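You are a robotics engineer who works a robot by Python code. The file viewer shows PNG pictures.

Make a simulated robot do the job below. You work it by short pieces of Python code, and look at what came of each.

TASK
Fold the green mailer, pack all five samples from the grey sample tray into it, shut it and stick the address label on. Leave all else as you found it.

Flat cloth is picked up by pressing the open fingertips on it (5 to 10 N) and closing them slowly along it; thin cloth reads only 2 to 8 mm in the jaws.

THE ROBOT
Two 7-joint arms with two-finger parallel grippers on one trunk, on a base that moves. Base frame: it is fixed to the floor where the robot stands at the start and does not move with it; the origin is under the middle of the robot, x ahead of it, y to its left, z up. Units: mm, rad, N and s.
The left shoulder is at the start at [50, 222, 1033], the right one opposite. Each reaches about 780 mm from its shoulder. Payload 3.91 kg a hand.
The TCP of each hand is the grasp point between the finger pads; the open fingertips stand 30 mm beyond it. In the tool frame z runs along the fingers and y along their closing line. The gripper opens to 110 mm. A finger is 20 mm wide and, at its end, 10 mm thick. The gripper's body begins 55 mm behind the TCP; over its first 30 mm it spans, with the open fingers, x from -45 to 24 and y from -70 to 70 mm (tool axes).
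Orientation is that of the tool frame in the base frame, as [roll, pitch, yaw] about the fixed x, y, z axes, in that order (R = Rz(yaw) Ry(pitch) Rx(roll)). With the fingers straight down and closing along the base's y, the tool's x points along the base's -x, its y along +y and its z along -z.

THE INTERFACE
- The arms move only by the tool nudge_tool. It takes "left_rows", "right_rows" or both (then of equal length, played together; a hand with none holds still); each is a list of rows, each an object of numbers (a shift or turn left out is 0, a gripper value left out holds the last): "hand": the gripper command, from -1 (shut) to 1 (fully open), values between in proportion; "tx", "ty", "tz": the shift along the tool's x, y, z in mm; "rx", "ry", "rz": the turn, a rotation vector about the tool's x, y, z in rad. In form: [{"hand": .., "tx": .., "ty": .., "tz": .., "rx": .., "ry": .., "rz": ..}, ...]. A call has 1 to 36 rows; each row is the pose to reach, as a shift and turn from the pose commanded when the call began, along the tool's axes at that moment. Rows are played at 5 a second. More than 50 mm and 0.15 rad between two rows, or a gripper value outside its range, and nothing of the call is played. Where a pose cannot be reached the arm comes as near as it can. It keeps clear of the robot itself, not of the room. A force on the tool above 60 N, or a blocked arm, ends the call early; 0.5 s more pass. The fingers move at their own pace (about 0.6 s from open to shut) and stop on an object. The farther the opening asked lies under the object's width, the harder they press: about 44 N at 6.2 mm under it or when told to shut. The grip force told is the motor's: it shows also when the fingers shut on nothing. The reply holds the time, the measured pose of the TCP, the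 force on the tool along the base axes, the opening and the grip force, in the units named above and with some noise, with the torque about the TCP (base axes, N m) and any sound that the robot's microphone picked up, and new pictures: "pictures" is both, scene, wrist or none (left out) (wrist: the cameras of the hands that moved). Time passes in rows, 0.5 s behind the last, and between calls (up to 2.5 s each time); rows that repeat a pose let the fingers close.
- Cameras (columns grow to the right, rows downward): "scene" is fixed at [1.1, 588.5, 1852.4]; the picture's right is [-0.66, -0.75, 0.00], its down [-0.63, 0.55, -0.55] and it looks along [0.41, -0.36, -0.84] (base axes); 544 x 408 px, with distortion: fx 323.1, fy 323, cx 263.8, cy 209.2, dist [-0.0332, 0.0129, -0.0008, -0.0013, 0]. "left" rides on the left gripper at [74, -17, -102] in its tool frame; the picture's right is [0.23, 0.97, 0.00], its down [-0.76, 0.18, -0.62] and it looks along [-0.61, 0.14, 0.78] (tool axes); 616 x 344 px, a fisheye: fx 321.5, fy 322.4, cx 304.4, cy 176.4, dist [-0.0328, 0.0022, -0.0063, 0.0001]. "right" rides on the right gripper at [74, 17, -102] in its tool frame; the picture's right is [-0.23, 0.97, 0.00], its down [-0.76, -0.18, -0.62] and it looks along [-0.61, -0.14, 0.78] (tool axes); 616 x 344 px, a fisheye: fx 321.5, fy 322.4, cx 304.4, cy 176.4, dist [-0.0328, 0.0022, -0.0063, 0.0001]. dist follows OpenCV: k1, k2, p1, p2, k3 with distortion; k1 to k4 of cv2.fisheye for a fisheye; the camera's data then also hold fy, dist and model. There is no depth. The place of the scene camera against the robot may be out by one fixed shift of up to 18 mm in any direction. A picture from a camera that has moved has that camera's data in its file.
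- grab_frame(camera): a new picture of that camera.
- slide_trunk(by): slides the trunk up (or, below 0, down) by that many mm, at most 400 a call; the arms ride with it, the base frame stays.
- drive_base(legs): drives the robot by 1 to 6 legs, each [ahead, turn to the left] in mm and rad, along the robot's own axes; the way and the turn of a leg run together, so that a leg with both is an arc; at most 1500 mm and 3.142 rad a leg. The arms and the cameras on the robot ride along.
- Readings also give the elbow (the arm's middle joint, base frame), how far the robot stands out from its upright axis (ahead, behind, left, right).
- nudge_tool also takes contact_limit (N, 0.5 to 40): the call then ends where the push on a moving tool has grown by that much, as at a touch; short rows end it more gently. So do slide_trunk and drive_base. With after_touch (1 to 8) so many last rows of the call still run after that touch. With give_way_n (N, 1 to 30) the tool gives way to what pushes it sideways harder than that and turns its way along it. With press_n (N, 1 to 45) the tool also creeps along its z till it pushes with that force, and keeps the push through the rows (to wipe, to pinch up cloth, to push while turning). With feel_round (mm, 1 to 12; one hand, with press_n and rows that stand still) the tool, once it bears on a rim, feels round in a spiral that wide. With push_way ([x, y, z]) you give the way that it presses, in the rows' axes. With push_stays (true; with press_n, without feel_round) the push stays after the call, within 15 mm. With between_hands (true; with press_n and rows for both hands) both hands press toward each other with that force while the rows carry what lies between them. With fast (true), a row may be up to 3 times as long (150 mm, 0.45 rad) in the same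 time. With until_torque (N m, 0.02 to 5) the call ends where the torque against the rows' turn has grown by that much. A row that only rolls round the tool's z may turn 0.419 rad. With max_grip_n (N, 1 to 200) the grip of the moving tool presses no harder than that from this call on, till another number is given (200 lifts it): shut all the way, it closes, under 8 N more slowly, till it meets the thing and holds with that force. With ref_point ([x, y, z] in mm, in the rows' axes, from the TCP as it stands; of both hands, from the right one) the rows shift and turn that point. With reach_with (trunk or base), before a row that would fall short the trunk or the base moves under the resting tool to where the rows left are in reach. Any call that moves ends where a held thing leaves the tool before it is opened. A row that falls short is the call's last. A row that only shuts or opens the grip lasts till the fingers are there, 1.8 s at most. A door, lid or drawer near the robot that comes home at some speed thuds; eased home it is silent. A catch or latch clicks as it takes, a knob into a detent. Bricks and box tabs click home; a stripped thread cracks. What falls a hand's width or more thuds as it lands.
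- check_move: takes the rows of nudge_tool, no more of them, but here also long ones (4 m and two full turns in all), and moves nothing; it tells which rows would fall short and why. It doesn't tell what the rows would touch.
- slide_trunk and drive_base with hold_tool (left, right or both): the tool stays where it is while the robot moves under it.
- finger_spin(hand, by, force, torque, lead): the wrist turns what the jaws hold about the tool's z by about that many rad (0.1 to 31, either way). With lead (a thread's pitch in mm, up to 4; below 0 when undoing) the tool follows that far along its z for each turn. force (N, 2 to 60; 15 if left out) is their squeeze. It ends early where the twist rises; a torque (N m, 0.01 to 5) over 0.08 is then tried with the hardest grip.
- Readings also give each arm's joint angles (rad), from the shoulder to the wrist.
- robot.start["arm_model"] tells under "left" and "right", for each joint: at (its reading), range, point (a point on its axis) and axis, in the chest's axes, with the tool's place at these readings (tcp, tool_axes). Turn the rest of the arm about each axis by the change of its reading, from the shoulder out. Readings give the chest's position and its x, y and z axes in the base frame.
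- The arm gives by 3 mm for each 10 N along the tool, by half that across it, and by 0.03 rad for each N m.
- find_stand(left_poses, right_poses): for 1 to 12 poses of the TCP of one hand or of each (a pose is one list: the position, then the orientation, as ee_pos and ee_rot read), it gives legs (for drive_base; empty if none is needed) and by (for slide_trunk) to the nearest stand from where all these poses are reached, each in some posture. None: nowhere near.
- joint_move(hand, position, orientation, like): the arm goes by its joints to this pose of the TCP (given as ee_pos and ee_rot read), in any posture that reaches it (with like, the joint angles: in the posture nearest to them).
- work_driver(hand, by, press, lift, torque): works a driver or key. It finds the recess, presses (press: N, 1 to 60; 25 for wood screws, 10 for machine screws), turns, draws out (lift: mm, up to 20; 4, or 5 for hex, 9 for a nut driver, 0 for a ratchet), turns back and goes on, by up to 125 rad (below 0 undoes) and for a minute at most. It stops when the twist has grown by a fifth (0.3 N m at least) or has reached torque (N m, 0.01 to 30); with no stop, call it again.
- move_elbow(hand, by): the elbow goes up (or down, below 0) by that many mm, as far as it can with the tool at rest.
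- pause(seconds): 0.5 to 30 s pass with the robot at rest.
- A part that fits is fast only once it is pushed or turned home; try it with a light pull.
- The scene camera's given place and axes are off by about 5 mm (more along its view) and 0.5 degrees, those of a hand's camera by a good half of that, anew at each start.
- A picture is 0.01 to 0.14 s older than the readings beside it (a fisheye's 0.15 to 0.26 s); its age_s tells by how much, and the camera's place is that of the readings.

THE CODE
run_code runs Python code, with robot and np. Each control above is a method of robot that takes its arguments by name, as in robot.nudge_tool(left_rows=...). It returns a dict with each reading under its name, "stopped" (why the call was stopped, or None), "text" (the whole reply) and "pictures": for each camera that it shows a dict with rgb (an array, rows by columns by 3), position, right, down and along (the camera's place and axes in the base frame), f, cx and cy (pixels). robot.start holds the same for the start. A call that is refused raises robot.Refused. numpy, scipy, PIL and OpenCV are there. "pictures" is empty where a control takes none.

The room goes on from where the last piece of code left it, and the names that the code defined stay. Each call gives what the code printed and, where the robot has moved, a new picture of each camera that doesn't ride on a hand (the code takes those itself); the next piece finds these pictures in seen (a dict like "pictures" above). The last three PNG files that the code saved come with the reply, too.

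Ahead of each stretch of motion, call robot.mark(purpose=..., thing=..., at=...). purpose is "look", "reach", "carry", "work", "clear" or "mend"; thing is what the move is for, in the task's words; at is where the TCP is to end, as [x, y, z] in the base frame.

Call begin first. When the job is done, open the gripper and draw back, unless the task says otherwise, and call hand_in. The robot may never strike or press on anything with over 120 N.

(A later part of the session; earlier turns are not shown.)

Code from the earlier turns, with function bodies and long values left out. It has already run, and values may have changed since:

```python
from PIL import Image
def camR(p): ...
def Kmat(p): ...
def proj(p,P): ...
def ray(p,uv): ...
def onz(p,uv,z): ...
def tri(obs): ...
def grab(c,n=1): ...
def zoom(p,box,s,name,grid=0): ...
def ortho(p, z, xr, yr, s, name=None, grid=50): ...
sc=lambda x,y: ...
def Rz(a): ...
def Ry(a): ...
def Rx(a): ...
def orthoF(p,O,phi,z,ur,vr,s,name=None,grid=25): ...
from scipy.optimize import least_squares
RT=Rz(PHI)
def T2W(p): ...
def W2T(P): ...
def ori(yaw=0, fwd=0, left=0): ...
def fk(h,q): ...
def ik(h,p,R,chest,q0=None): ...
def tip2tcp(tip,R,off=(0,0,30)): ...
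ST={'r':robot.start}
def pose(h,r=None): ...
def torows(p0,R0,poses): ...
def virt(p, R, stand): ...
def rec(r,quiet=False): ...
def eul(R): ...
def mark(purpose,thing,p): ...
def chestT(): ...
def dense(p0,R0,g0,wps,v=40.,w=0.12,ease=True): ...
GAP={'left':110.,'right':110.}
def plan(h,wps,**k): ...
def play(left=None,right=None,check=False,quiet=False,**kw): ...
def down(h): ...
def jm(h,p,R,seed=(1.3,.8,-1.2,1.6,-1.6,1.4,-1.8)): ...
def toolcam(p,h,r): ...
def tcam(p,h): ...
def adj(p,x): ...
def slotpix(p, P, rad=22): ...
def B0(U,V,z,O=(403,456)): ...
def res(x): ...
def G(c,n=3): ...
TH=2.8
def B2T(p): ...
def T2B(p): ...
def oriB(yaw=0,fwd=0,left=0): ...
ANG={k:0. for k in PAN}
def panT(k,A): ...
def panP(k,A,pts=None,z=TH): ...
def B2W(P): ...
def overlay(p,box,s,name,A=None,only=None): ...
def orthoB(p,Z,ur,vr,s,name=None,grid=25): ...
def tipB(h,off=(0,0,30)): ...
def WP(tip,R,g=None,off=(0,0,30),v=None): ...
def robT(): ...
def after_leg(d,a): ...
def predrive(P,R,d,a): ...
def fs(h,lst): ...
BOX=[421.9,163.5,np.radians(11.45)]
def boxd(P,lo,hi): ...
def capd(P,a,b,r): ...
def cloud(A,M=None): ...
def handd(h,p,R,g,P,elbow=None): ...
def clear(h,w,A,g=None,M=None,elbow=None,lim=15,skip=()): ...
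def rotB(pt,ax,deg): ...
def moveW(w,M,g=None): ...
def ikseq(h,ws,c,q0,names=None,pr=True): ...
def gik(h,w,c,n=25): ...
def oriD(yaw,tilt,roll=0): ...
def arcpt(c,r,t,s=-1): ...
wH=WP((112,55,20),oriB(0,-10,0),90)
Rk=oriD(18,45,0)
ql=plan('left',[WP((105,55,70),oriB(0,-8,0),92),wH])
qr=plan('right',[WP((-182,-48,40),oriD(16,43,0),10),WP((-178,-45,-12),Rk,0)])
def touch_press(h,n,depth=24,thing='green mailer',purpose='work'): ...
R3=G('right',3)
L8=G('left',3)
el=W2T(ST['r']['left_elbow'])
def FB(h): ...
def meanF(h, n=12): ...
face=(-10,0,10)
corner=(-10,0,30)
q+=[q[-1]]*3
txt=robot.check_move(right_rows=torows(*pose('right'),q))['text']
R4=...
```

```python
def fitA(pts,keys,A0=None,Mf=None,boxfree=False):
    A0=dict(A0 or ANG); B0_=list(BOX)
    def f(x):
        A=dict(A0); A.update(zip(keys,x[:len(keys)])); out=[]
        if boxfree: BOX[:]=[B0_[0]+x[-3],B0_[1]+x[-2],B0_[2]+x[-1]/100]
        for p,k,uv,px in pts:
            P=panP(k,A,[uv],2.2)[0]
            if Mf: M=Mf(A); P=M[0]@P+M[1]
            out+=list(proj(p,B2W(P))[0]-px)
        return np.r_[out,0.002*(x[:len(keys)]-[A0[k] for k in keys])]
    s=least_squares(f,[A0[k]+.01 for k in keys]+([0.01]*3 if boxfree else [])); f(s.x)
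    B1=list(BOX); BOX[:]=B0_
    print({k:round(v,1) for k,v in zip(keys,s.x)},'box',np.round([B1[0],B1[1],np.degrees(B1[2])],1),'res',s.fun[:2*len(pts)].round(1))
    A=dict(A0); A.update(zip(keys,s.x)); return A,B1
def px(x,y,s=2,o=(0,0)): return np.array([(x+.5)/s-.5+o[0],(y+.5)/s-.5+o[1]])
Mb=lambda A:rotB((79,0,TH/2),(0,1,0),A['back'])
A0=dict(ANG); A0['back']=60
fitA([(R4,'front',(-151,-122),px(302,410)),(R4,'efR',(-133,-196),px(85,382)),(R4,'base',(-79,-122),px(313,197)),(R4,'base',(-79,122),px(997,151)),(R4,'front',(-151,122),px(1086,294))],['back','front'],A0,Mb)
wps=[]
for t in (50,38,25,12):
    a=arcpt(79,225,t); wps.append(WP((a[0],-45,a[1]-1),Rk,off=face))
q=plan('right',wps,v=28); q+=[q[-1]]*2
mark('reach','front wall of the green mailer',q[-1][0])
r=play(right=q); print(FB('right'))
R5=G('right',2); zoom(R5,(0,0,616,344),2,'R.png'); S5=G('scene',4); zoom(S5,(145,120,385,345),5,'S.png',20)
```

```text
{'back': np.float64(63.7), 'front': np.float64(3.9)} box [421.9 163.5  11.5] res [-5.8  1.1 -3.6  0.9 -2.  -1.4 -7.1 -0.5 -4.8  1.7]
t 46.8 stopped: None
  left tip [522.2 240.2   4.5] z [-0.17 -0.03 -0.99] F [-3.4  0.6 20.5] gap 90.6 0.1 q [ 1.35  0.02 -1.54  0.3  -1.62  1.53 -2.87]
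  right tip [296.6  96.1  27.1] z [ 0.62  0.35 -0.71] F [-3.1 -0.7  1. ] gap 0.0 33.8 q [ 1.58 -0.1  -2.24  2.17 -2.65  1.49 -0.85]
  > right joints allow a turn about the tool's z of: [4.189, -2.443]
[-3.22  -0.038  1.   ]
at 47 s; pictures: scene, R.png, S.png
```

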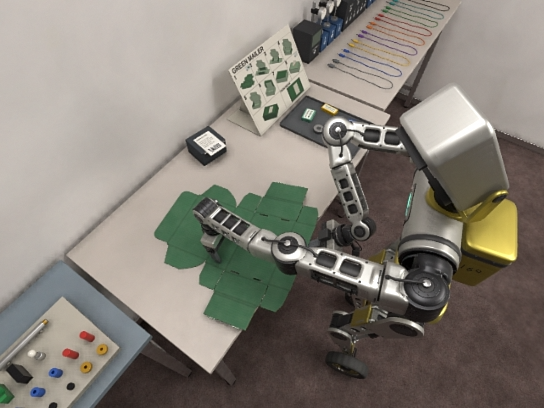

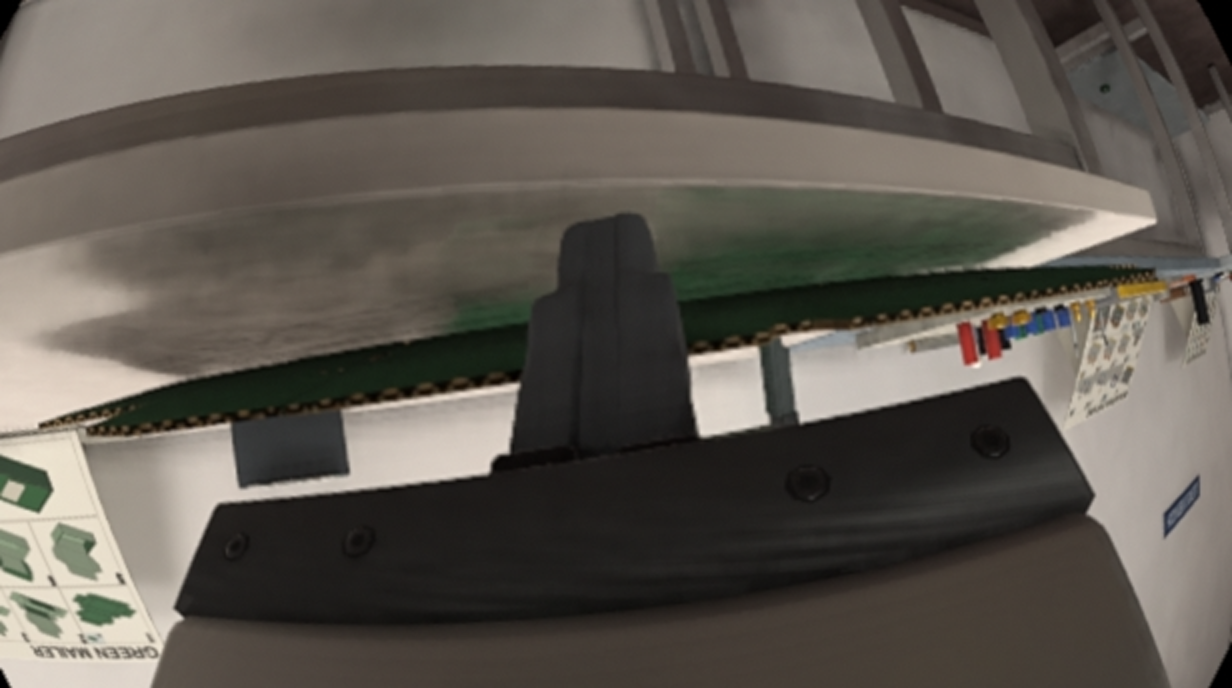

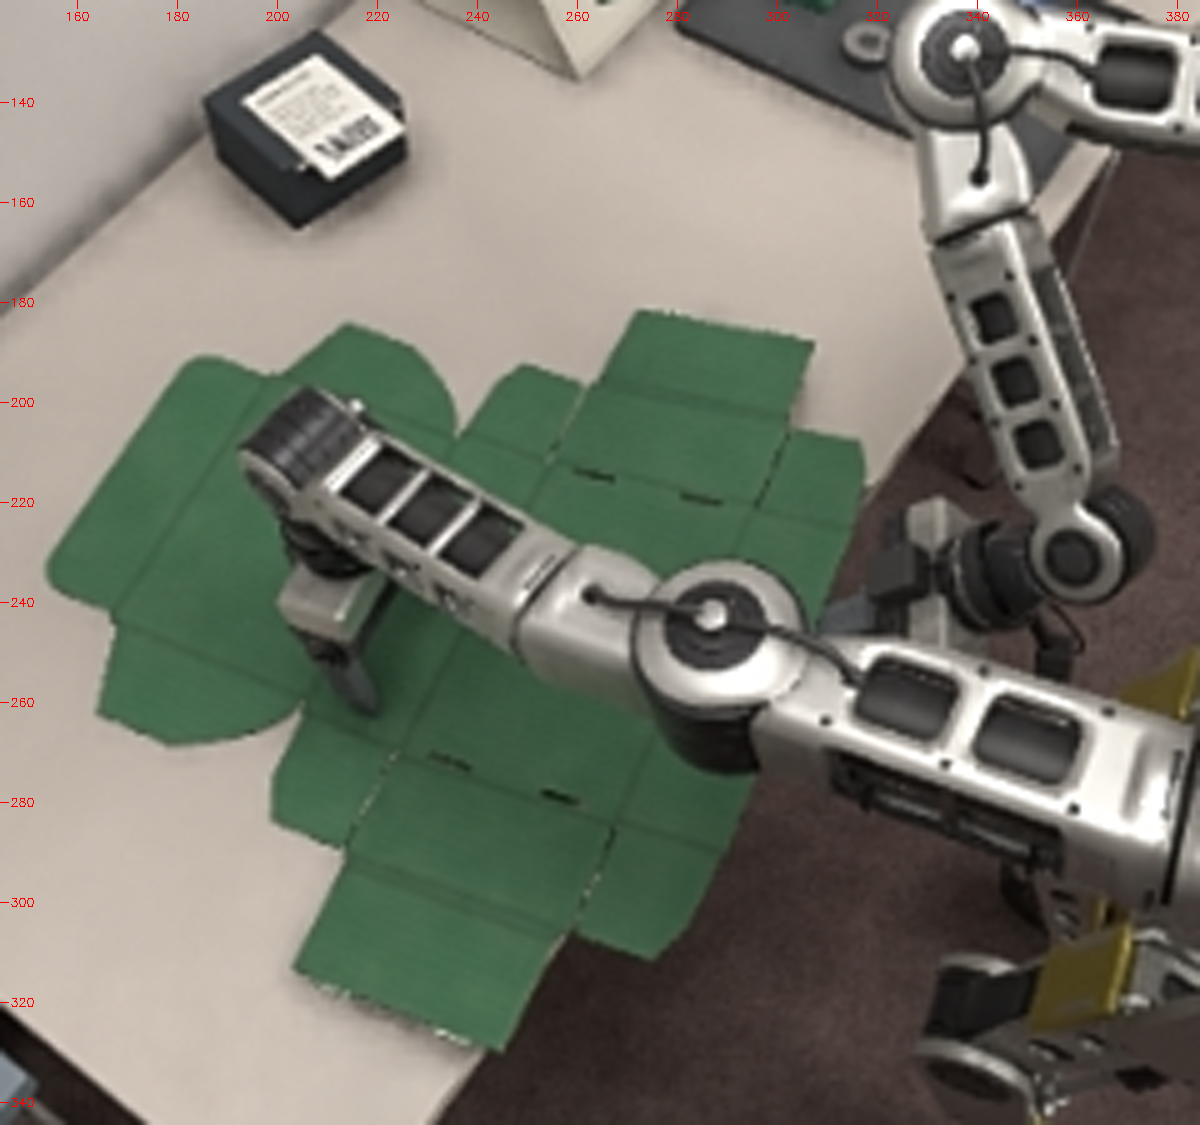

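```python
print(tipB('right',face))
q=plan('right',[WP((-152,-45,28),Rk,off=face),WP((-151,-45,10),Rk,off=face)],v=10,ease=False); q+=[q[-1]]*3
mark('look','back wall of the green mailer',q[-1][0])
r=play(right=q); print(FB('right'))
R6=G('right',2); zoom(R6,(0,0,616,344),2,'R.png')
```

```text
[-142.947  -43.516   48.337]
t 49.1 stopped: None
  left tip [522.3 240.2   4.5] z [-0.17 -0.03 -0.99] F [-6.   1.2 21.1] gap 90.6 0.1 q [ 1.35  0.02 -1.54  0.3  -1.62  1.53 -2.87]
  right tip [293.1  93.  -12.7] z [ 0.61  0.34 -0.71] F [-0.4 -1.6 -0.1] gap 0.0 33.9 q [ 1.49 -0.14 -2.33  2.09 -2.72  1.48 -0.82]
  > right joints allow a turn about the tool's z of: [4.014, -2.443]
[-0.678 -1.449 -0.1  ]
at 49 s; pictures: scene, R.png
```

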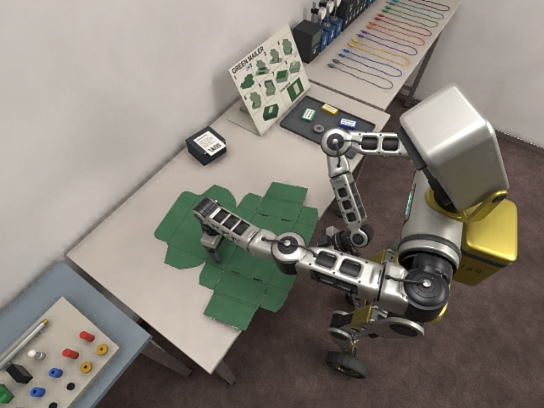

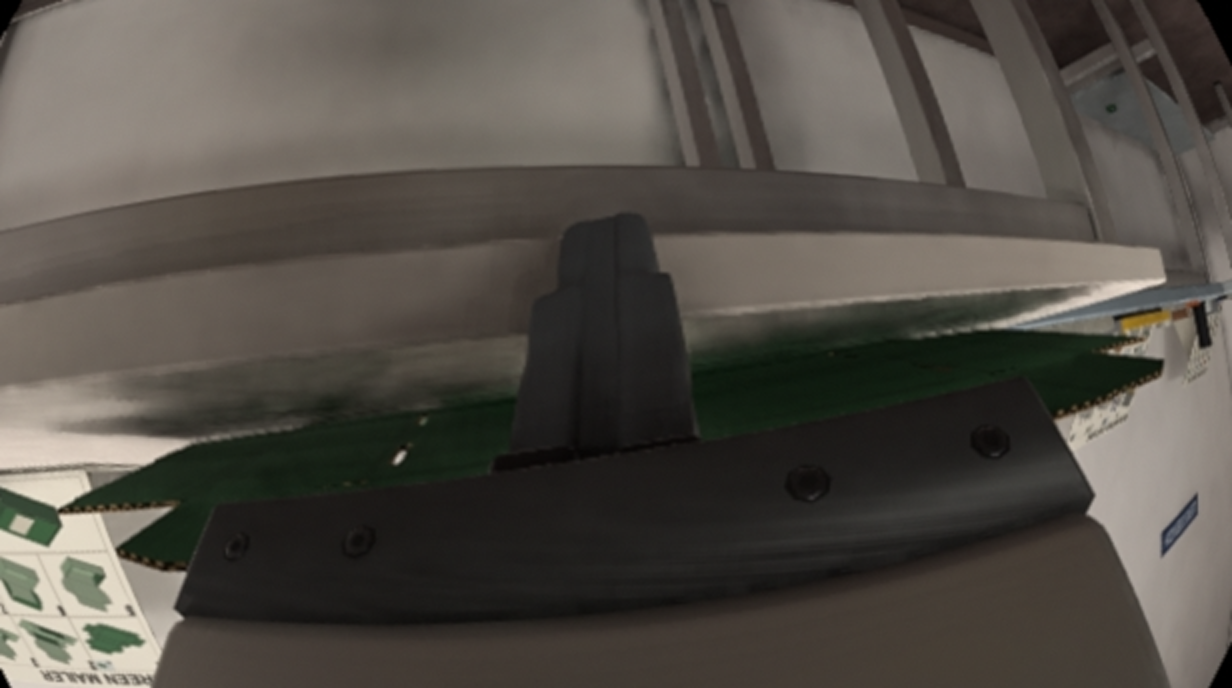

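```python
A0=dict(ANG); A0['back']=12
fitA([(R5,'efR',(-133,-196),px(88,433)),(R5,'inR',(-72.5,-274.5),px(40,425)),(R5,'efL',(-133,196),px(1160,272))],['back','front'],A0,Mb)
fitA([(R6,'efR',(-133,-196),px(118,551)),(R6,'inR',(-72.5,-274.5),px(60,510)),(R6,'efL',(-133,196),px(1163,363)),(R6,'inL',(-72.5,274.5),px(1150,339))],['back','front'],A0,Mb)
S6=G('scene',6); print(np.abs(S6['rgb'][175:215,270:320].astype(int)-S5['rgb'][175:215,270:320]).max())
a=zoom(S5,(255,170,330,235),8,'a.png'); b=zoom(S6,(255,170,330,235),8,'a.png'); Image.fromarray(np.hstack([a,b])).save('a.png')
```

```text
{'back': np.float64(13.5), 'front': np.float64(-1.4)} box [421.9 163.5  11.5] res [-7.8  1.3 -6.1  1.3 -1.   0.6]
{'back': np.float64(13.7), 'front': np.float64(-4.2)} box [421.9 163.5  11.5] res [-9.   2.3 -7.3  2.   1.9  0.4 -2.7  0.8]
36
at 49 s; pictures: a.png
```

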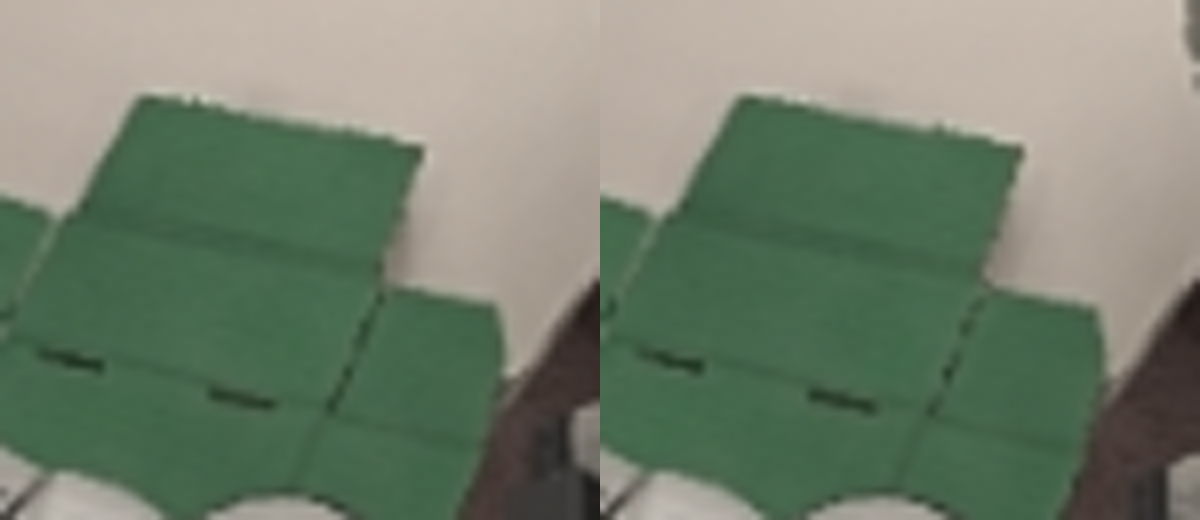

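```python
Rhl=oriB(0,8,0)
ql=plan('left',[WP((92,56,36),oriB(0,-7,0),90),WP((8,62,42),Rhl,80),WP((2,62,18),Rhl,80)],v=25)
play(left=ql,check=True)
mark('reach','green mailer',WP((2,62,5),Rhl)[0])
play(left=ql,quiet=True)
touch_press('left',15,depth=20)
R7=G('right',2); L9=G('left',3); S7=G('scene',6)
A=dict(ANG); A['back']=12; A['front']=6
overlay(R7,(0,0,616,344),2,'R.png',A); overlay(L9,(0,0,616,344),2,'L.png',A); overlay(S7,(145,160,325,345),6,'ov.png',A)
```

```text
8 rows: every row is in reach
touch [ 0.8 62.1  9. ] True
t 52.9 stopped: None
  left tip [411.5 225.    5.1] z [ 0.14  0.03 -0.99] F [-0.8  0.9  9.4] gap 79.8 0.1 q [ 1.3   0.69 -1.62  1.74 -1.95  1.32 -2.04]
  right tip [294.7  93.1 -14.4] z [ 0.61  0.34 -0.71] F [-0.3 -1.1 -3.9] gap 0.0 33.8 q [ 1.49 -0.14 -2.33  2.08 -2.73  1.48 -0.81]
  > left joints allow a turn about the tool's z of: [1.047, -5.585]
at 53 s; pictures: scene, R.png, L.png, ov.png
```

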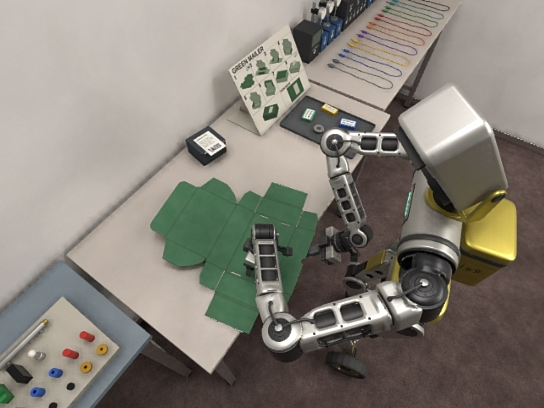

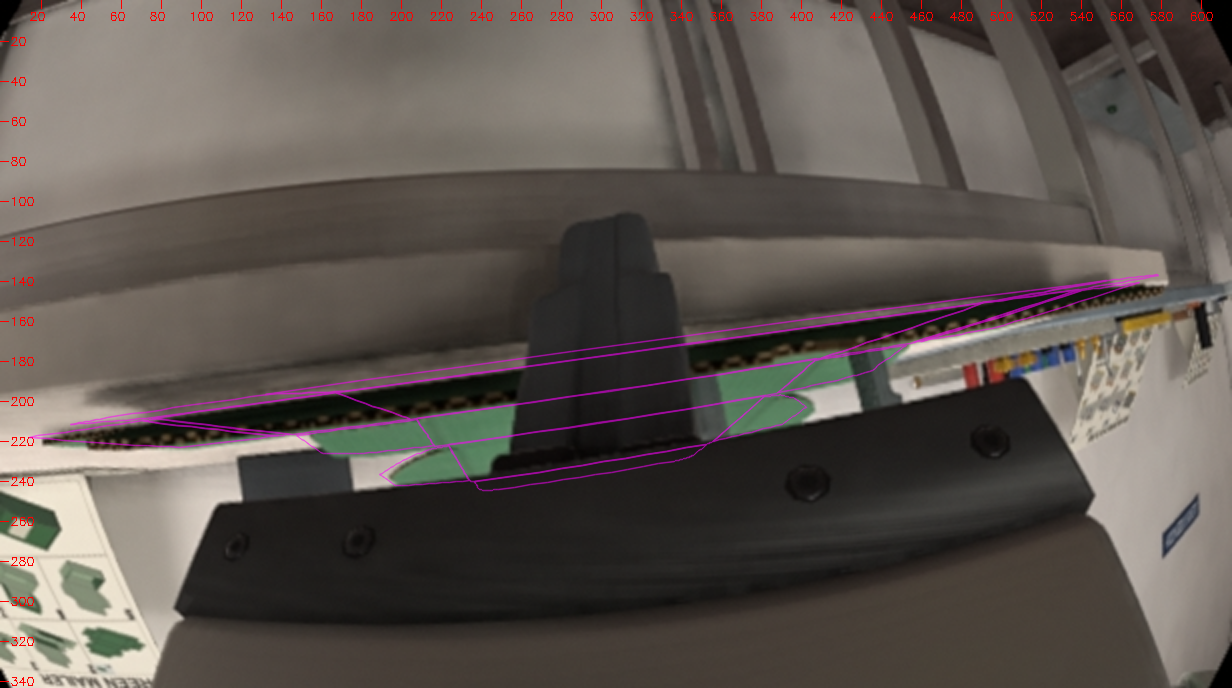

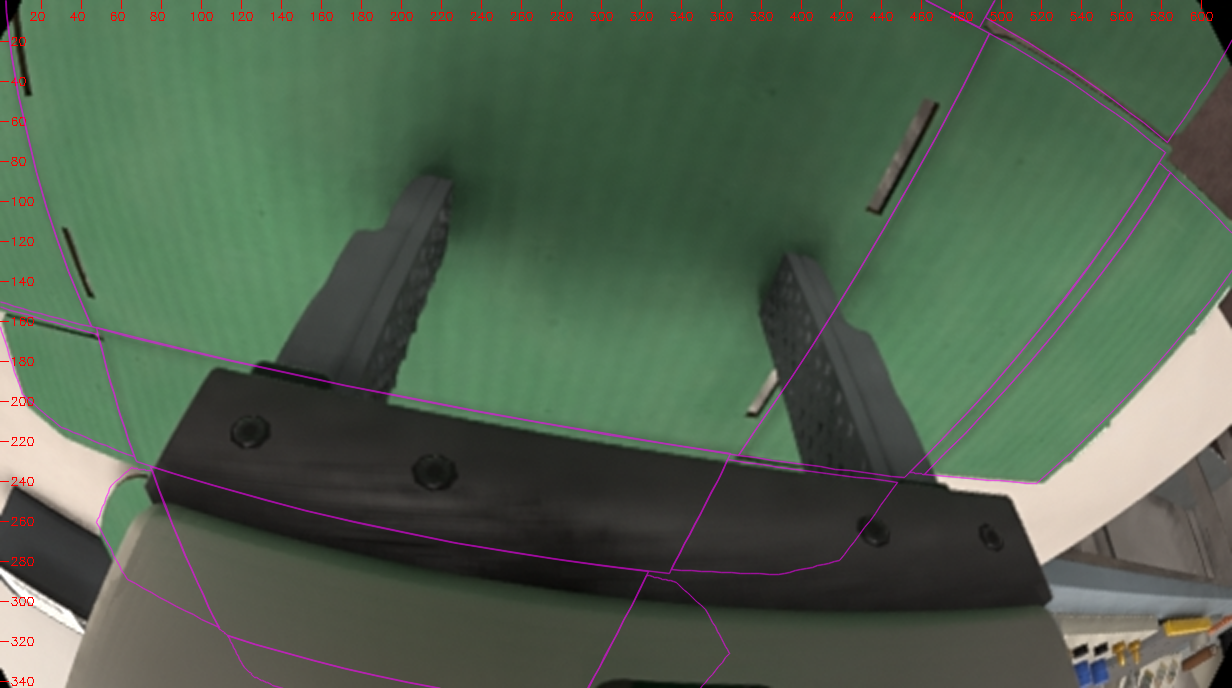

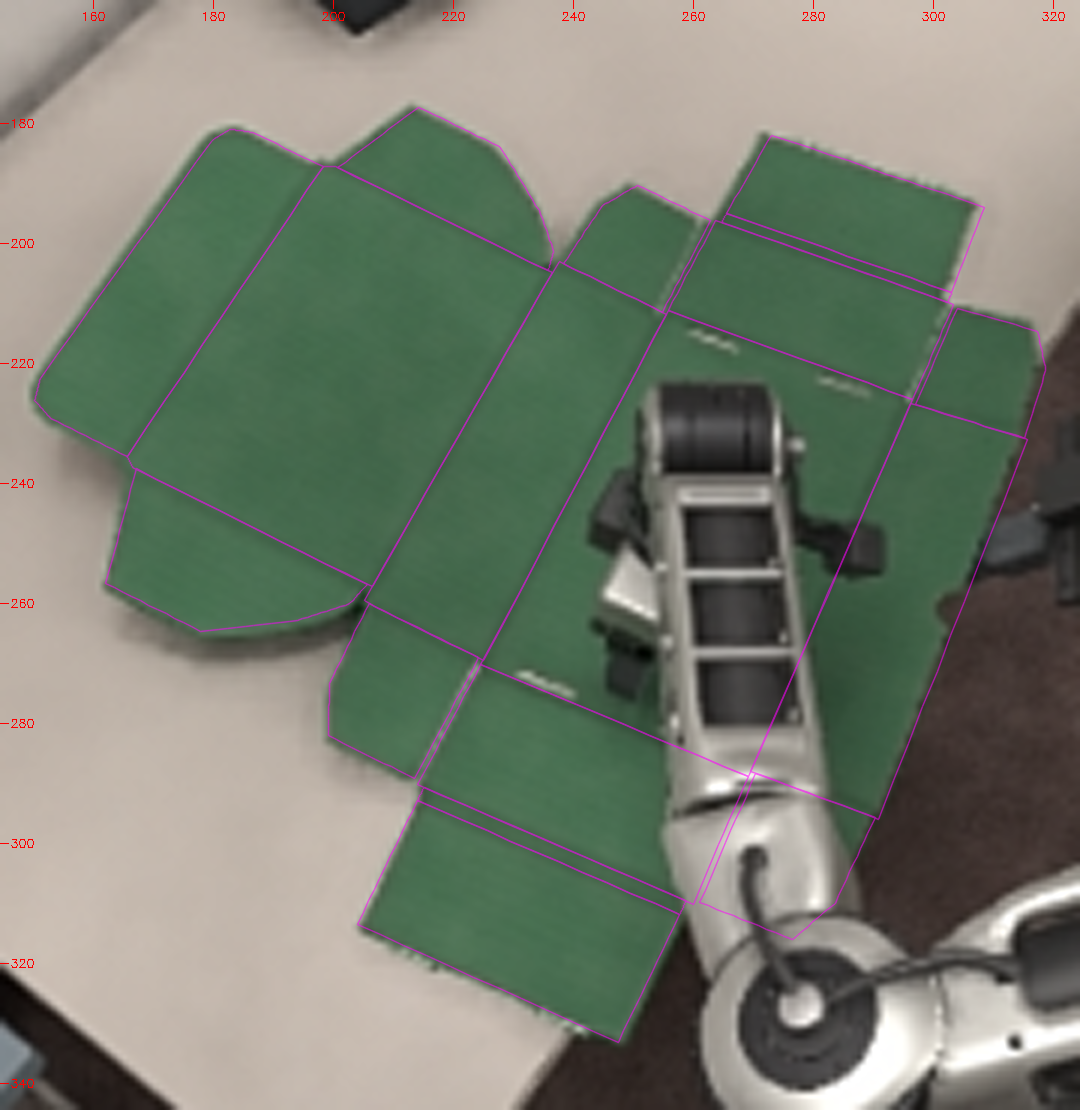

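```python
p,R=pose('left'); play(left=[(p,R,None)]*2,press_n=25,push_way=down('left'),push_stays=True,quiet=True)
q=[]
for t in (17,27,38):
    a=arcpt(-79,71.5,t); q.append(WP((a[0]-1.5,-45,a[1]),Rk,off=face))
for t in (50,62,74,86,98,109,119,127,133,136):
    a=arcpt(-79,52,t); n=np.array([-np.sin(np.radians(t)),-np.cos(np.radians(t))]); a=a+n*np.interp(t,[50,90,136],[2,4,3])
    q.append(WP((a[0],np.interp(t,[50,120],[-40,-62]),a[1]),Rk,off=corner))
for t,w in zip((17,27,38,50,62,74,86,98,109,119,127,133,136),q):
    A=dict(ANG); A['front']=t; print(t,clear('right',w,A,g=0,lim=8))
q+=[q[-1]]*3
txt=robot.check_move(right_rows=torows(*pose('right'),q))['text']; print(txt)
if 'every row' in txt:
    mark('work','front wall of the green mailer',q[-1][0])
    r=play(right=q); print(FB('right'))
    R8=G('right',2); A=dict(ANG); A['back']=12; A['front']=136; overlay(R8,(0,0,616,344),2,'R.png',A,['base','front','efL','efR'])
```

```text
17 f+/front:1 f-/front:-1
27 f+/front:1 f-/front:-1
38 f+/front:1 f-/front:-1
50 f+/front:3 f-/front:0
62 f+/front:3 f-/front:2
74 f+/front:5 f-/front:2
86 f+/front:5 f-/front:2
98 f+/front:5 f-/front:3
109 f+/front:5 f-/front:2
119 f+/front:5 f-/front:3
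127 f+/front:5 f-/front:3
133 f+/front:4 f-/front:2
136 f+/front:4 f-/front:2
every row is in reach
t 56.8 stopped: None
  left tip [413.1 222.3   4.4] z [ 0.15  0.03 -0.99] F [ 2.6 -1.1 25.5] gap 79.7 0.2 q [ 1.29  0.68 -1.62  1.72 -1.96  1.32 -2.03]
  right tip [383.   94.1  37.3] z [ 0.62  0.36 -0.7 ] F [-3.6  3.1  4.3] gap 0.0 34.1 q [ 1.69  0.07 -2.26  2.06 -2.66  1.22 -1.  ]
  > right joints allow a turn about the tool's z of: [4.538, -2.443]
[-2.871  3.773  4.3  ]
at 57 s; pictures: scene, R.png
```

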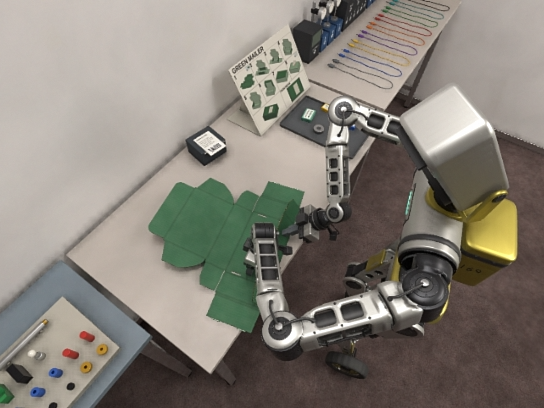

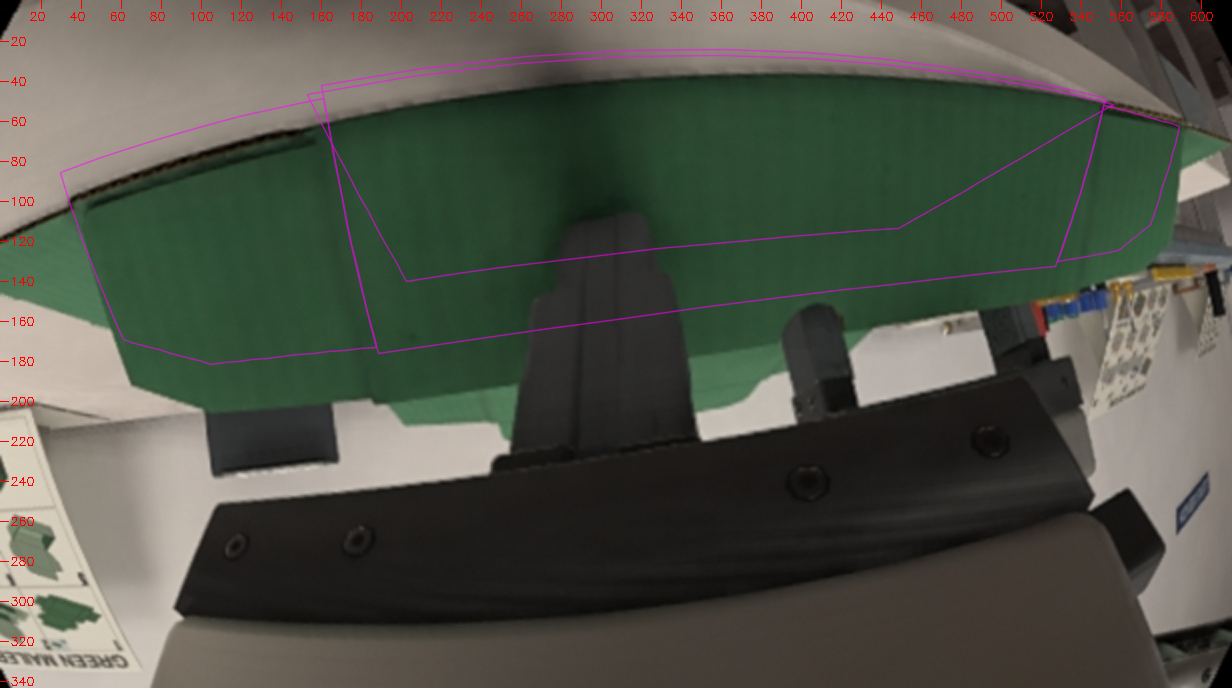

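```python
L10=G('left',3); S8=G('scene',6)
A=dict(ANG); A['back']=12; A['front']=122
overlay(L10,(0,0,616,344),2,'L.png',A,['base','front','efL','outL','inL']); overlay(S8,(145,160,325,345),6,'ov.png',A)
```

```text
at 57 s; pictures: L.png, ov.png
```

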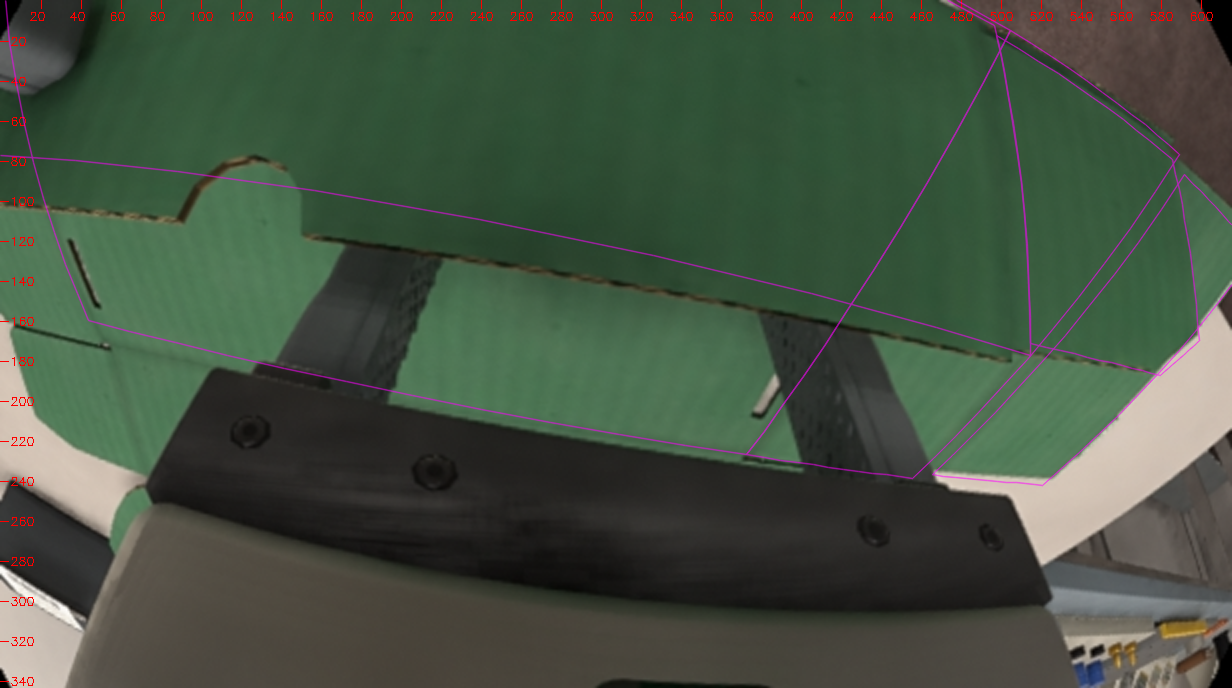

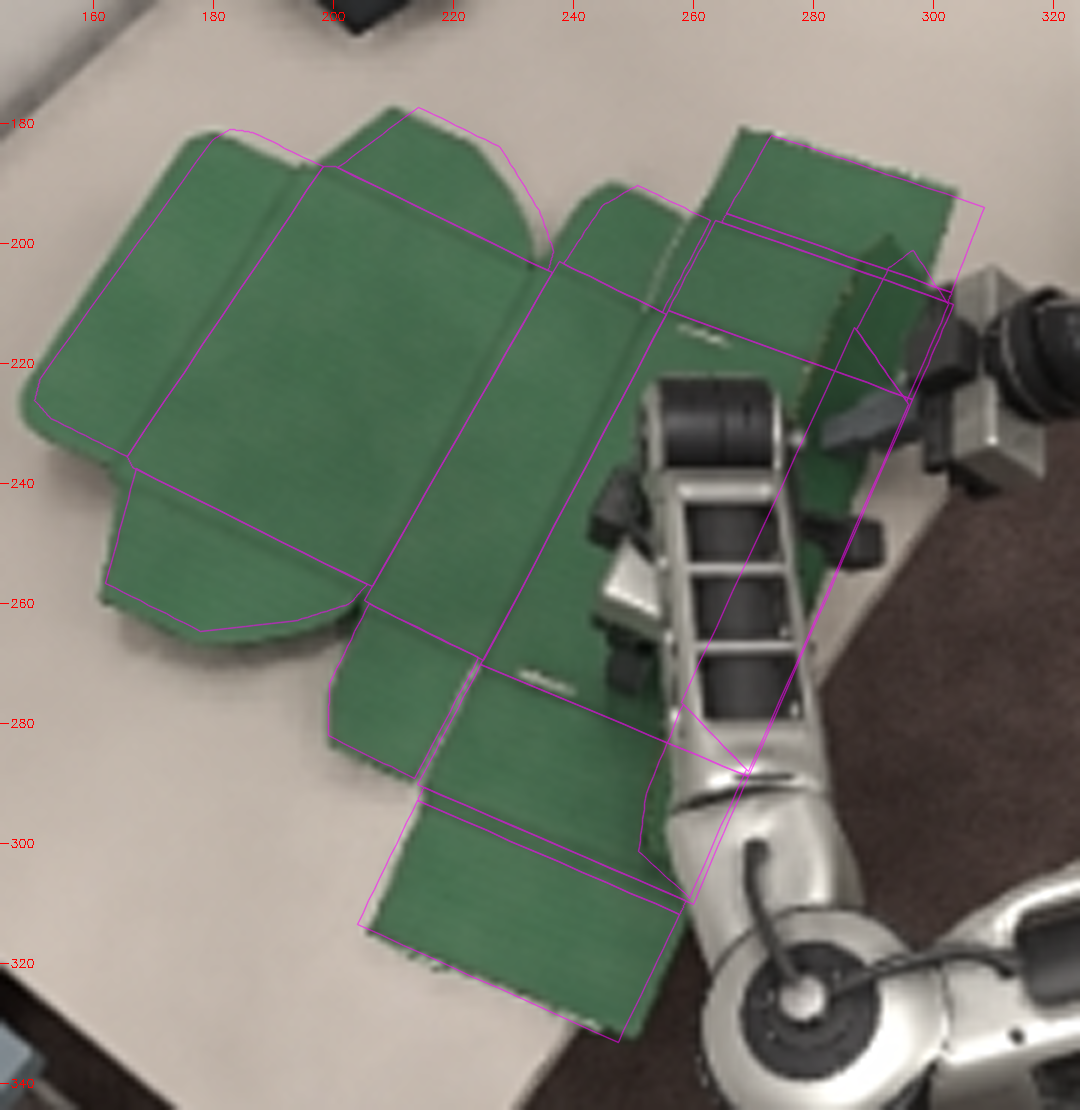

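```python
o=(145,160)
pts=[(S8,'inR',(72.5,-274.5),px(741,127,6,o)),(S8,'inR',(-72.5,-274.5),px(959,190,6,o)),(S8,'inL',(72.5,274.5),px(366,933,6,o)),(S8,'inL',(-72.5,274.5),px(635,1035,6,o)),
 (S8,'dustR',(277,-177),px(394,106,6,o)),(S8,'dustL',(277,177),px(101,599,6,o)),
 (L10,'base',(79,-122),px(110,347)),(L10,'base',(79,122),px(742,458)),(L10,'inL',(72.5,274.5),px(1050,479)),
 (L10,'front',(-151,122),px(1010,361)),(L10,'front',(-151,11),px(302,238)),(L10,'front',(-151,-11),px(182,221)),
 (R8,'efR',(-133,-196),px(132,384)),(R8,'front',(-151,-122),px(372,403))]
ANG['back']=12; ANG['front']=120
A,B1=fitA(pts,['back','front'],boxfree=True); BOX[:]=B1; ANG.update(A)
c=tipB('right',corner); print(c,tipB('left'))
r_=np.hypot(c[0]+79,c[2]-2); t0=np.degrees(np.arctan2(c[2]-2,-(c[0]+79))); print(r_,t0)
Rk=pose('right')[1]
q=[]
for d in (5,10,14,17,17,17):
    a=arcpt(-79,r_,t0+d); q.append(WP((a[0],c[1]+1,a[1]),Rk,off=corner))
for d in (10,-5,-22,-40,-55,-62):
    a=arcpt(-79,r_,t0+d); q.append(WP((a[0],c[1]+1,a[1]),Rk,off=corner))
q+=[q[-1]]*2
mark('work','front wall of the green mailer',q[-1][0])
r=play(right=q); print(FB('right'))
R9=G('right',2); L11=G('left',3)
A=dict(ANG); A['front']=90; overlay(R9,(0,0,616,344),2,'R.png',A,['base','front','efL','efR']); overlay(L11,(0,0,616,344),2,'L.png',A,['base','front','efL','outL','inL'])
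```

```text
{'back': np.float64(14.2), 'front': np.float64(122.1)} box [430.7 165.   14.2] res [-0.5  0.1 -1.1  0.3 -0.8 -0.2 -1.2  0.4 -1.6  0.1 -1.7 -0.2  0.4  0.3  0.5 -0.3  0.2 -0.2  0.7  1.5 -0.5 -0.5 -3.1  0.4 -0.3 -4.5  2.  -3.1]
[-56.88  -55.219  44.402] [-3.125 59.889  4.446]
47.82486450754715 117.55034636566528
t 59.7 stopped: None
  left tip [413.2 222.3   4.4] z [ 0.15  0.03 -0.99] F [ 0.7  0.4 25.5] gap 79.7 0.1 q [ 1.29  0.68 -1.62  1.73 -1.96  1.32 -2.03]
  right tip [336.7  80.2  30.2] z [ 0.62  0.35 -0.71] F [ 0.4 -0.1 -0.6] gap 0.0 34.0 q [ 1.64  0.02 -2.26  2.17 -2.68  1.38 -0.91]
  > right joints allow a turn about the tool's z of: [4.363, -1.396]
[ 0.354 -0.186 -0.6  ]
at 60 s; pictures: scene, R.png, L.png
```

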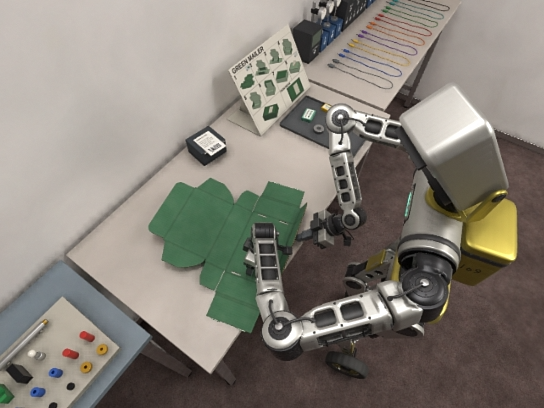

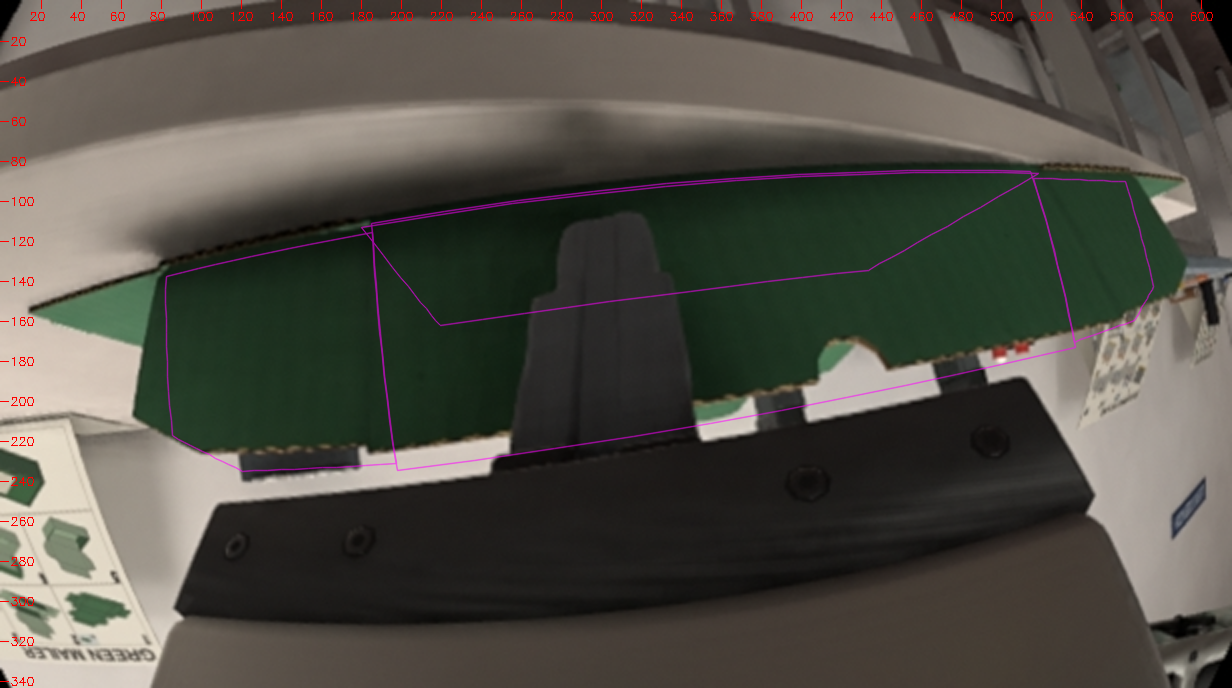

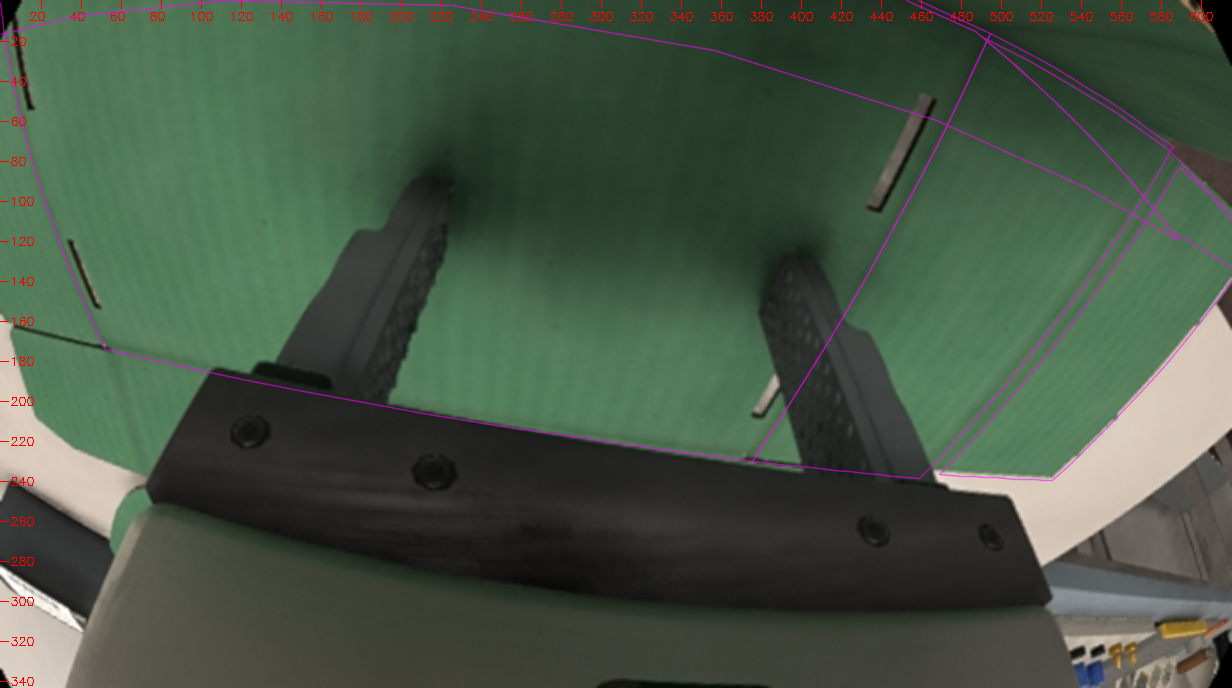

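```python
A0=dict(ANG); A0['front']=60
A,_=fitA([(R9,'efR',(-133,-196),px(133,415)),(R9,'front',(-151,-122),px(368,453)),(R9,'front',(-151,-11),px(817,380)),(R9,'front',(-151,11),px(888,369)),(R9,'efL',(-133,196),px(1187,263))],['front'],A0)
print(tipB('right',corner)); print(clear('right',pose('right')+(0,),A,lim=10))
R10=G('right',2); print(np.abs(R10['rgb'].astype(int)-R9['rgb']).mean())
```

```text
{'front': np.float64(67.0)} box [430.7 165.   14.2] res [-0.2  1.7 -1.  -0.9  0.7  0.5  1.  -0.7 -2.   1.9]
[-105.101  -57.393   37.303]
f-/front:8
1.12120740209403
at 60 s; pictures: none, as the robot has not moved
```

```python
ANG['front']=67; ANG['back']=13
def fingd(h,w,P,g=0):
    d=handd(h,w[0],w[1],g,P); return min(d['f+'],d['f-'])
def seat(h,mk,P,g=0,lo=40,hi=-25,gap=0.6):
    # mk(s): pose with stand-off s; largest s at which the fingers touch the points P
    for s in np.arange(lo,hi,-.5):
        if fingd(h,mk(s),P,g)<=gap: return mk(s)
    raise Exception('no contact')
def lidpose(t):
    A=dict(ANG); A['back']=t
    r_=np.interp(t,[0,110,125,140,155,168,178],[246,246,215,160,105,68,60]); V=np.interp(t,[0,100,125,150],[93,93,80,60])
    R=oriB(0,np.interp(t,[13,60,100,140,178],[28,5,-12,-18,0]),-np.interp(t,[13,110,150,178],[42,42,30,15]))
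    e=np.array([np.cos(np.radians(t)),0,np.sin(np.radians(t))]); n=np.array([e[2],0,-e[0]])
    C=cloud(A); P=np.vstack([C[k] for k in ('tuck','lid','back','dustL')])
    return seat('left',lambda s:WP(np.array([79,V,2])+r_*e+s*n,R,0),P,lo=50),A
TS=[13,20,30,42,55,68,81,94,106,118,129,140,150,159,167,173,177]
LP=[lidpose(t) for t in TS]
print(T2B(chestT()))
for d in (100,125):
    p1,h1=after_leg(d,0.045); c=chestT()*[0,0,1]+p1; print('drive',d)
    q0=np.array([1.6,.5,-1.3,1.0,-1.2,1.2,-2.6])
    for t,(w,A) in zip(TS,LP):
        Rl_=Rz(-h1); q0,e,el=ik('left',Rl_@(w[0]-c),Rl_@w[1],np.zeros(3),q0=q0); el=Rz(h1)@el+c
        if d==100 or e>1 or t==13: print(t,T2B(w[0]+w[1]@[0,0,30]).round(),round(e,1),q0.round(2),clear('left',w,A,elbow=el,lim=10,skip=[(k,'f') for k in ('tuck','lid','back')]))
```

```text
[-476.919  -72.743  346.   ]
drive 100
13 [328.  93.  15.] 67.3 [ 1.12  0.48 -1.2   0.89 -1.57  0.75 -2.95] f-/dustL:4 body/dustL:6 f+/table:5
20 [325.  93.  46.] 60.6 [ 1.14  0.48 -1.11  0.87 -1.57  0.89 -2.95] 
30 [314.  93.  88.] 48.9 [ 1.18  0.46 -0.99  0.84 -1.57  1.09 -2.95] 
42 [290.  93. 136.] 30.6 [ 1.24  0.45 -0.86  0.8  -1.57  1.32 -2.95] 
55 [250.  93. 183.] 4.4 [ 1.3   0.43 -0.75  0.76 -1.57  1.57 -2.95] 
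68 [195.  93. 221.] 0.0 [ 1.26  0.54 -0.72  1.04 -1.48  1.69 -2.71] 
81 [131.  93. 243.] 0.0 [ 1.19  0.67 -0.68  1.34 -1.36  1.75 -2.46] 
94 [ 72.  93. 248.] 0.0 [ 1.11  0.78 -0.64  1.58 -1.24  1.76 -2.27] 
106 [ 19.  90. 241.] 0.0 [ 1.01  0.89 -0.61  1.79 -1.15  1.71 -2.15] 
118 [-20.  84. 209.] 0.0 [ 0.89  0.97 -0.61  1.96 -1.15  1.64 -2.11] 
129 [-40.  77. 164.] 0.0 [ 0.8   0.98 -0.67  2.03 -1.23  1.59 -2.12] 
140 [-40.  68. 109.] 0.0 [ 0.75  0.93 -0.76  1.99 -1.36  1.57 -2.15] 
150 [-26.  60.  68.] 0.0 [ 0.72  0.88 -0.83  1.96 -1.53  1.51 -2.21] 
159 [-7. 60. 40.] 0.0 [ 0.74  0.83 -0.89  1.92 -1.67  1.5  -2.23] 
167 [11. 60. 21.] 0.0 [ 0.76  0.79 -0.94  1.88 -1.79  1.49 -2.24] 
173 [16. 60. 12.] 0.0 [ 0.77  0.77 -0.98  1.89 -1.88  1.49 -2.21] f+/base:7 f-/base:10 f+/table:8
177 [18. 60.  7.] 0.0 [ 0.77  0.76 -1.    1.9  -1.94  1.49 -2.19] f+/base:2 f-/base:5 f+/table:3 f-/table:6
drive 125
13 [328.  93.  15.] 57.1 [ 1.08  0.54 -1.17  0.98 -1.57  0.77 -2.95] f-/dustL:4 body/dustL:6 f+/table:5
20 [325.  93.  46.] 49.9 [ 1.1   0.53 -1.07  0.97 -1.57  0.92 -2.95] 
30 [314.  93.  88.] 37.6 [ 1.13  0.51 -0.94  0.94 -1.57  1.12 -2.95] 
42 [290.  93. 136.] 18.3 [ 1.18  0.49 -0.81  0.9  -1.57  1.36 -2.95]
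at 60 s; pictures: none, as the robot has not moved
```

```python
def rollR(R,deg): return R@Rz(-np.radians(deg))
def lidpose(t,roll):
    A=dict(ANG); A['back']=t
    r_=np.interp(t,[0,110,125,140,155,168,178],[248,248,222,165,105,68,60]); V=np.interp(t,[0,100,125,150],[95,95,82,60])
    R=rollR(oriB(0,np.interp(t,[13,60,100,140,178],[24,5,-12,-18,0]),-np.interp(t,[13,110,150,178],[42,42,30,15])),roll)
    e=np.array([np.cos(np.radians(t)),0,np.sin(np.radians(t))]); n=np.array([e[2],0,-e[0]])
    C=cloud(A); P=np.vstack([C[k] for k in ('tuck','lid','back','dustL')])
    return seat('left',lambda s:WP(np.array([79,V,2])+r_*e+s*n,R,0),P,lo=50),A
def ikfrom(h,w,c,h1,q0):
    Rl_=Rz(-h1); q,e,el=ik(h,Rl_@(w[0]-c),Rl_@w[1],np.zeros(3),q0=q0); return q,e,Rz(h1)@el+c
for roll in (90,):
  LP=[lidpose(t,roll) for t in TS]
  for d in (135,):
    p1,h1=after_leg(d,0.045); c=chestT()*[0,0,1]+p1; print('roll',roll,'drive',d)
    q0=np.array([1.4,.5,-1.3,1.0,-1.4,1.2,-1.6])
    for t,(w,A) in zip(TS,LP):
        q0,e,el=ikfrom('left',w,c,h1,q0)
        print(t,T2B(w[0]+w[1]@[0,0,30]).round(),round(e,1),q0.round(2),clear('left',w,A,elbow=el,lim=10,skip=[(k,'f') for k in ('tuck','lid','back')]))
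    wR=WP((0,-240,5),rollR(oriB(0,0,24),-90),105)
    q,e,el=ikfrom('right',wR,c,h1,np.array(ST['r']['right_joint angles'])); print('R',e,q,T2B(el))
    for t in (90,120,140,160,175):
        A=dict(ANG); A['back']=t; print(t,clear('right',wR,A,elbow=el,lim=20,skip=('inR','spR','table')))
```

```text
roll 90 drive 135
13 [328.  95.  24.] 1.5 [ 1.24  0.22 -1.08  0.14 -1.16  1.15 -2.14] f+/dustL:6 body/dustL:-5
20 [323.  95.  56.] 0.0 [ 1.24  0.34 -1.12  0.4  -1.2   1.17 -1.92] body/dustL:5
30 [311.  95.  96.] 0.0 [ 1.29  0.43 -1.15  0.59 -1.21  1.23 -1.73] 
42 [287.  95. 142.] 0.0 [ 1.34  0.54 -1.17  0.8  -1.21  1.31 -1.52] 
55 [248.  95. 186.] 0.0 [ 1.38  0.65 -1.17  1.02 -1.18  1.39 -1.3 ] 
68 [197.  95. 222.] 0.0 [ 1.42  0.78 -1.16  1.26 -1.13  1.46 -1.1 ] 
81 [136.  95. 244.] 0.0 [ 1.42  0.91 -1.15  1.51 -1.05  1.49 -0.91] 
94 [ 72.  95. 250.] 0.0 [ 1.41  1.05 -1.14  1.74 -0.96  1.48 -0.77] 
106 [ 20.  92. 243.] 0.0 [ 1.37  1.17 -1.14  1.93 -0.9   1.43 -0.69] 
118 [-23.  86. 213.] 0.0 [ 1.32  1.25 -1.17  2.11 -0.93  1.36 -0.64] 
129 [-45.  78. 168.] 0.0 [ 1.25  1.25 -1.24  2.19 -1.04  1.3  -0.62] 
140 [-45.  69. 111.] 0.0 [ 1.17  1.17 -1.33  2.15 -1.19  1.24 -0.62] 
150 [-27.  60.  69.] 0.0 [ 1.13  1.09 -1.39  2.11 -1.36  1.18 -0.62] 
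159 [-7. 60. 40.] 0.0 [ 1.13  1.02 -1.44  2.06 -1.52  1.17 -0.59] 
167 [11. 60. 21.] 0.0 [ 1.13  0.96 -1.47  2.02 -1.64  1.17 -0.55] 
173 [16. 60. 12.] 0.0 [ 1.14  0.93 -1.5   2.04 -1.74  1.18 -0.49] f+/base:8 f-/base:7 f+/table:9 f-/table:8
177 [18. 60.  7.] 0.0 [ 1.14  0.91 -1.51  2.04 -1.81  1.2  -0.45] f+/base:2 f-/base:2 f+/table:4 f-/table:3
R 0.0027108381133766394 [ 1.523  1.079 -2.039  2.096 -1.594  0.791 -0.642] [-138.458 -550.609  329.63 ]
90 
120 
140 
160 
175
at 60 s; pictures: none, as the robot has not moved
```

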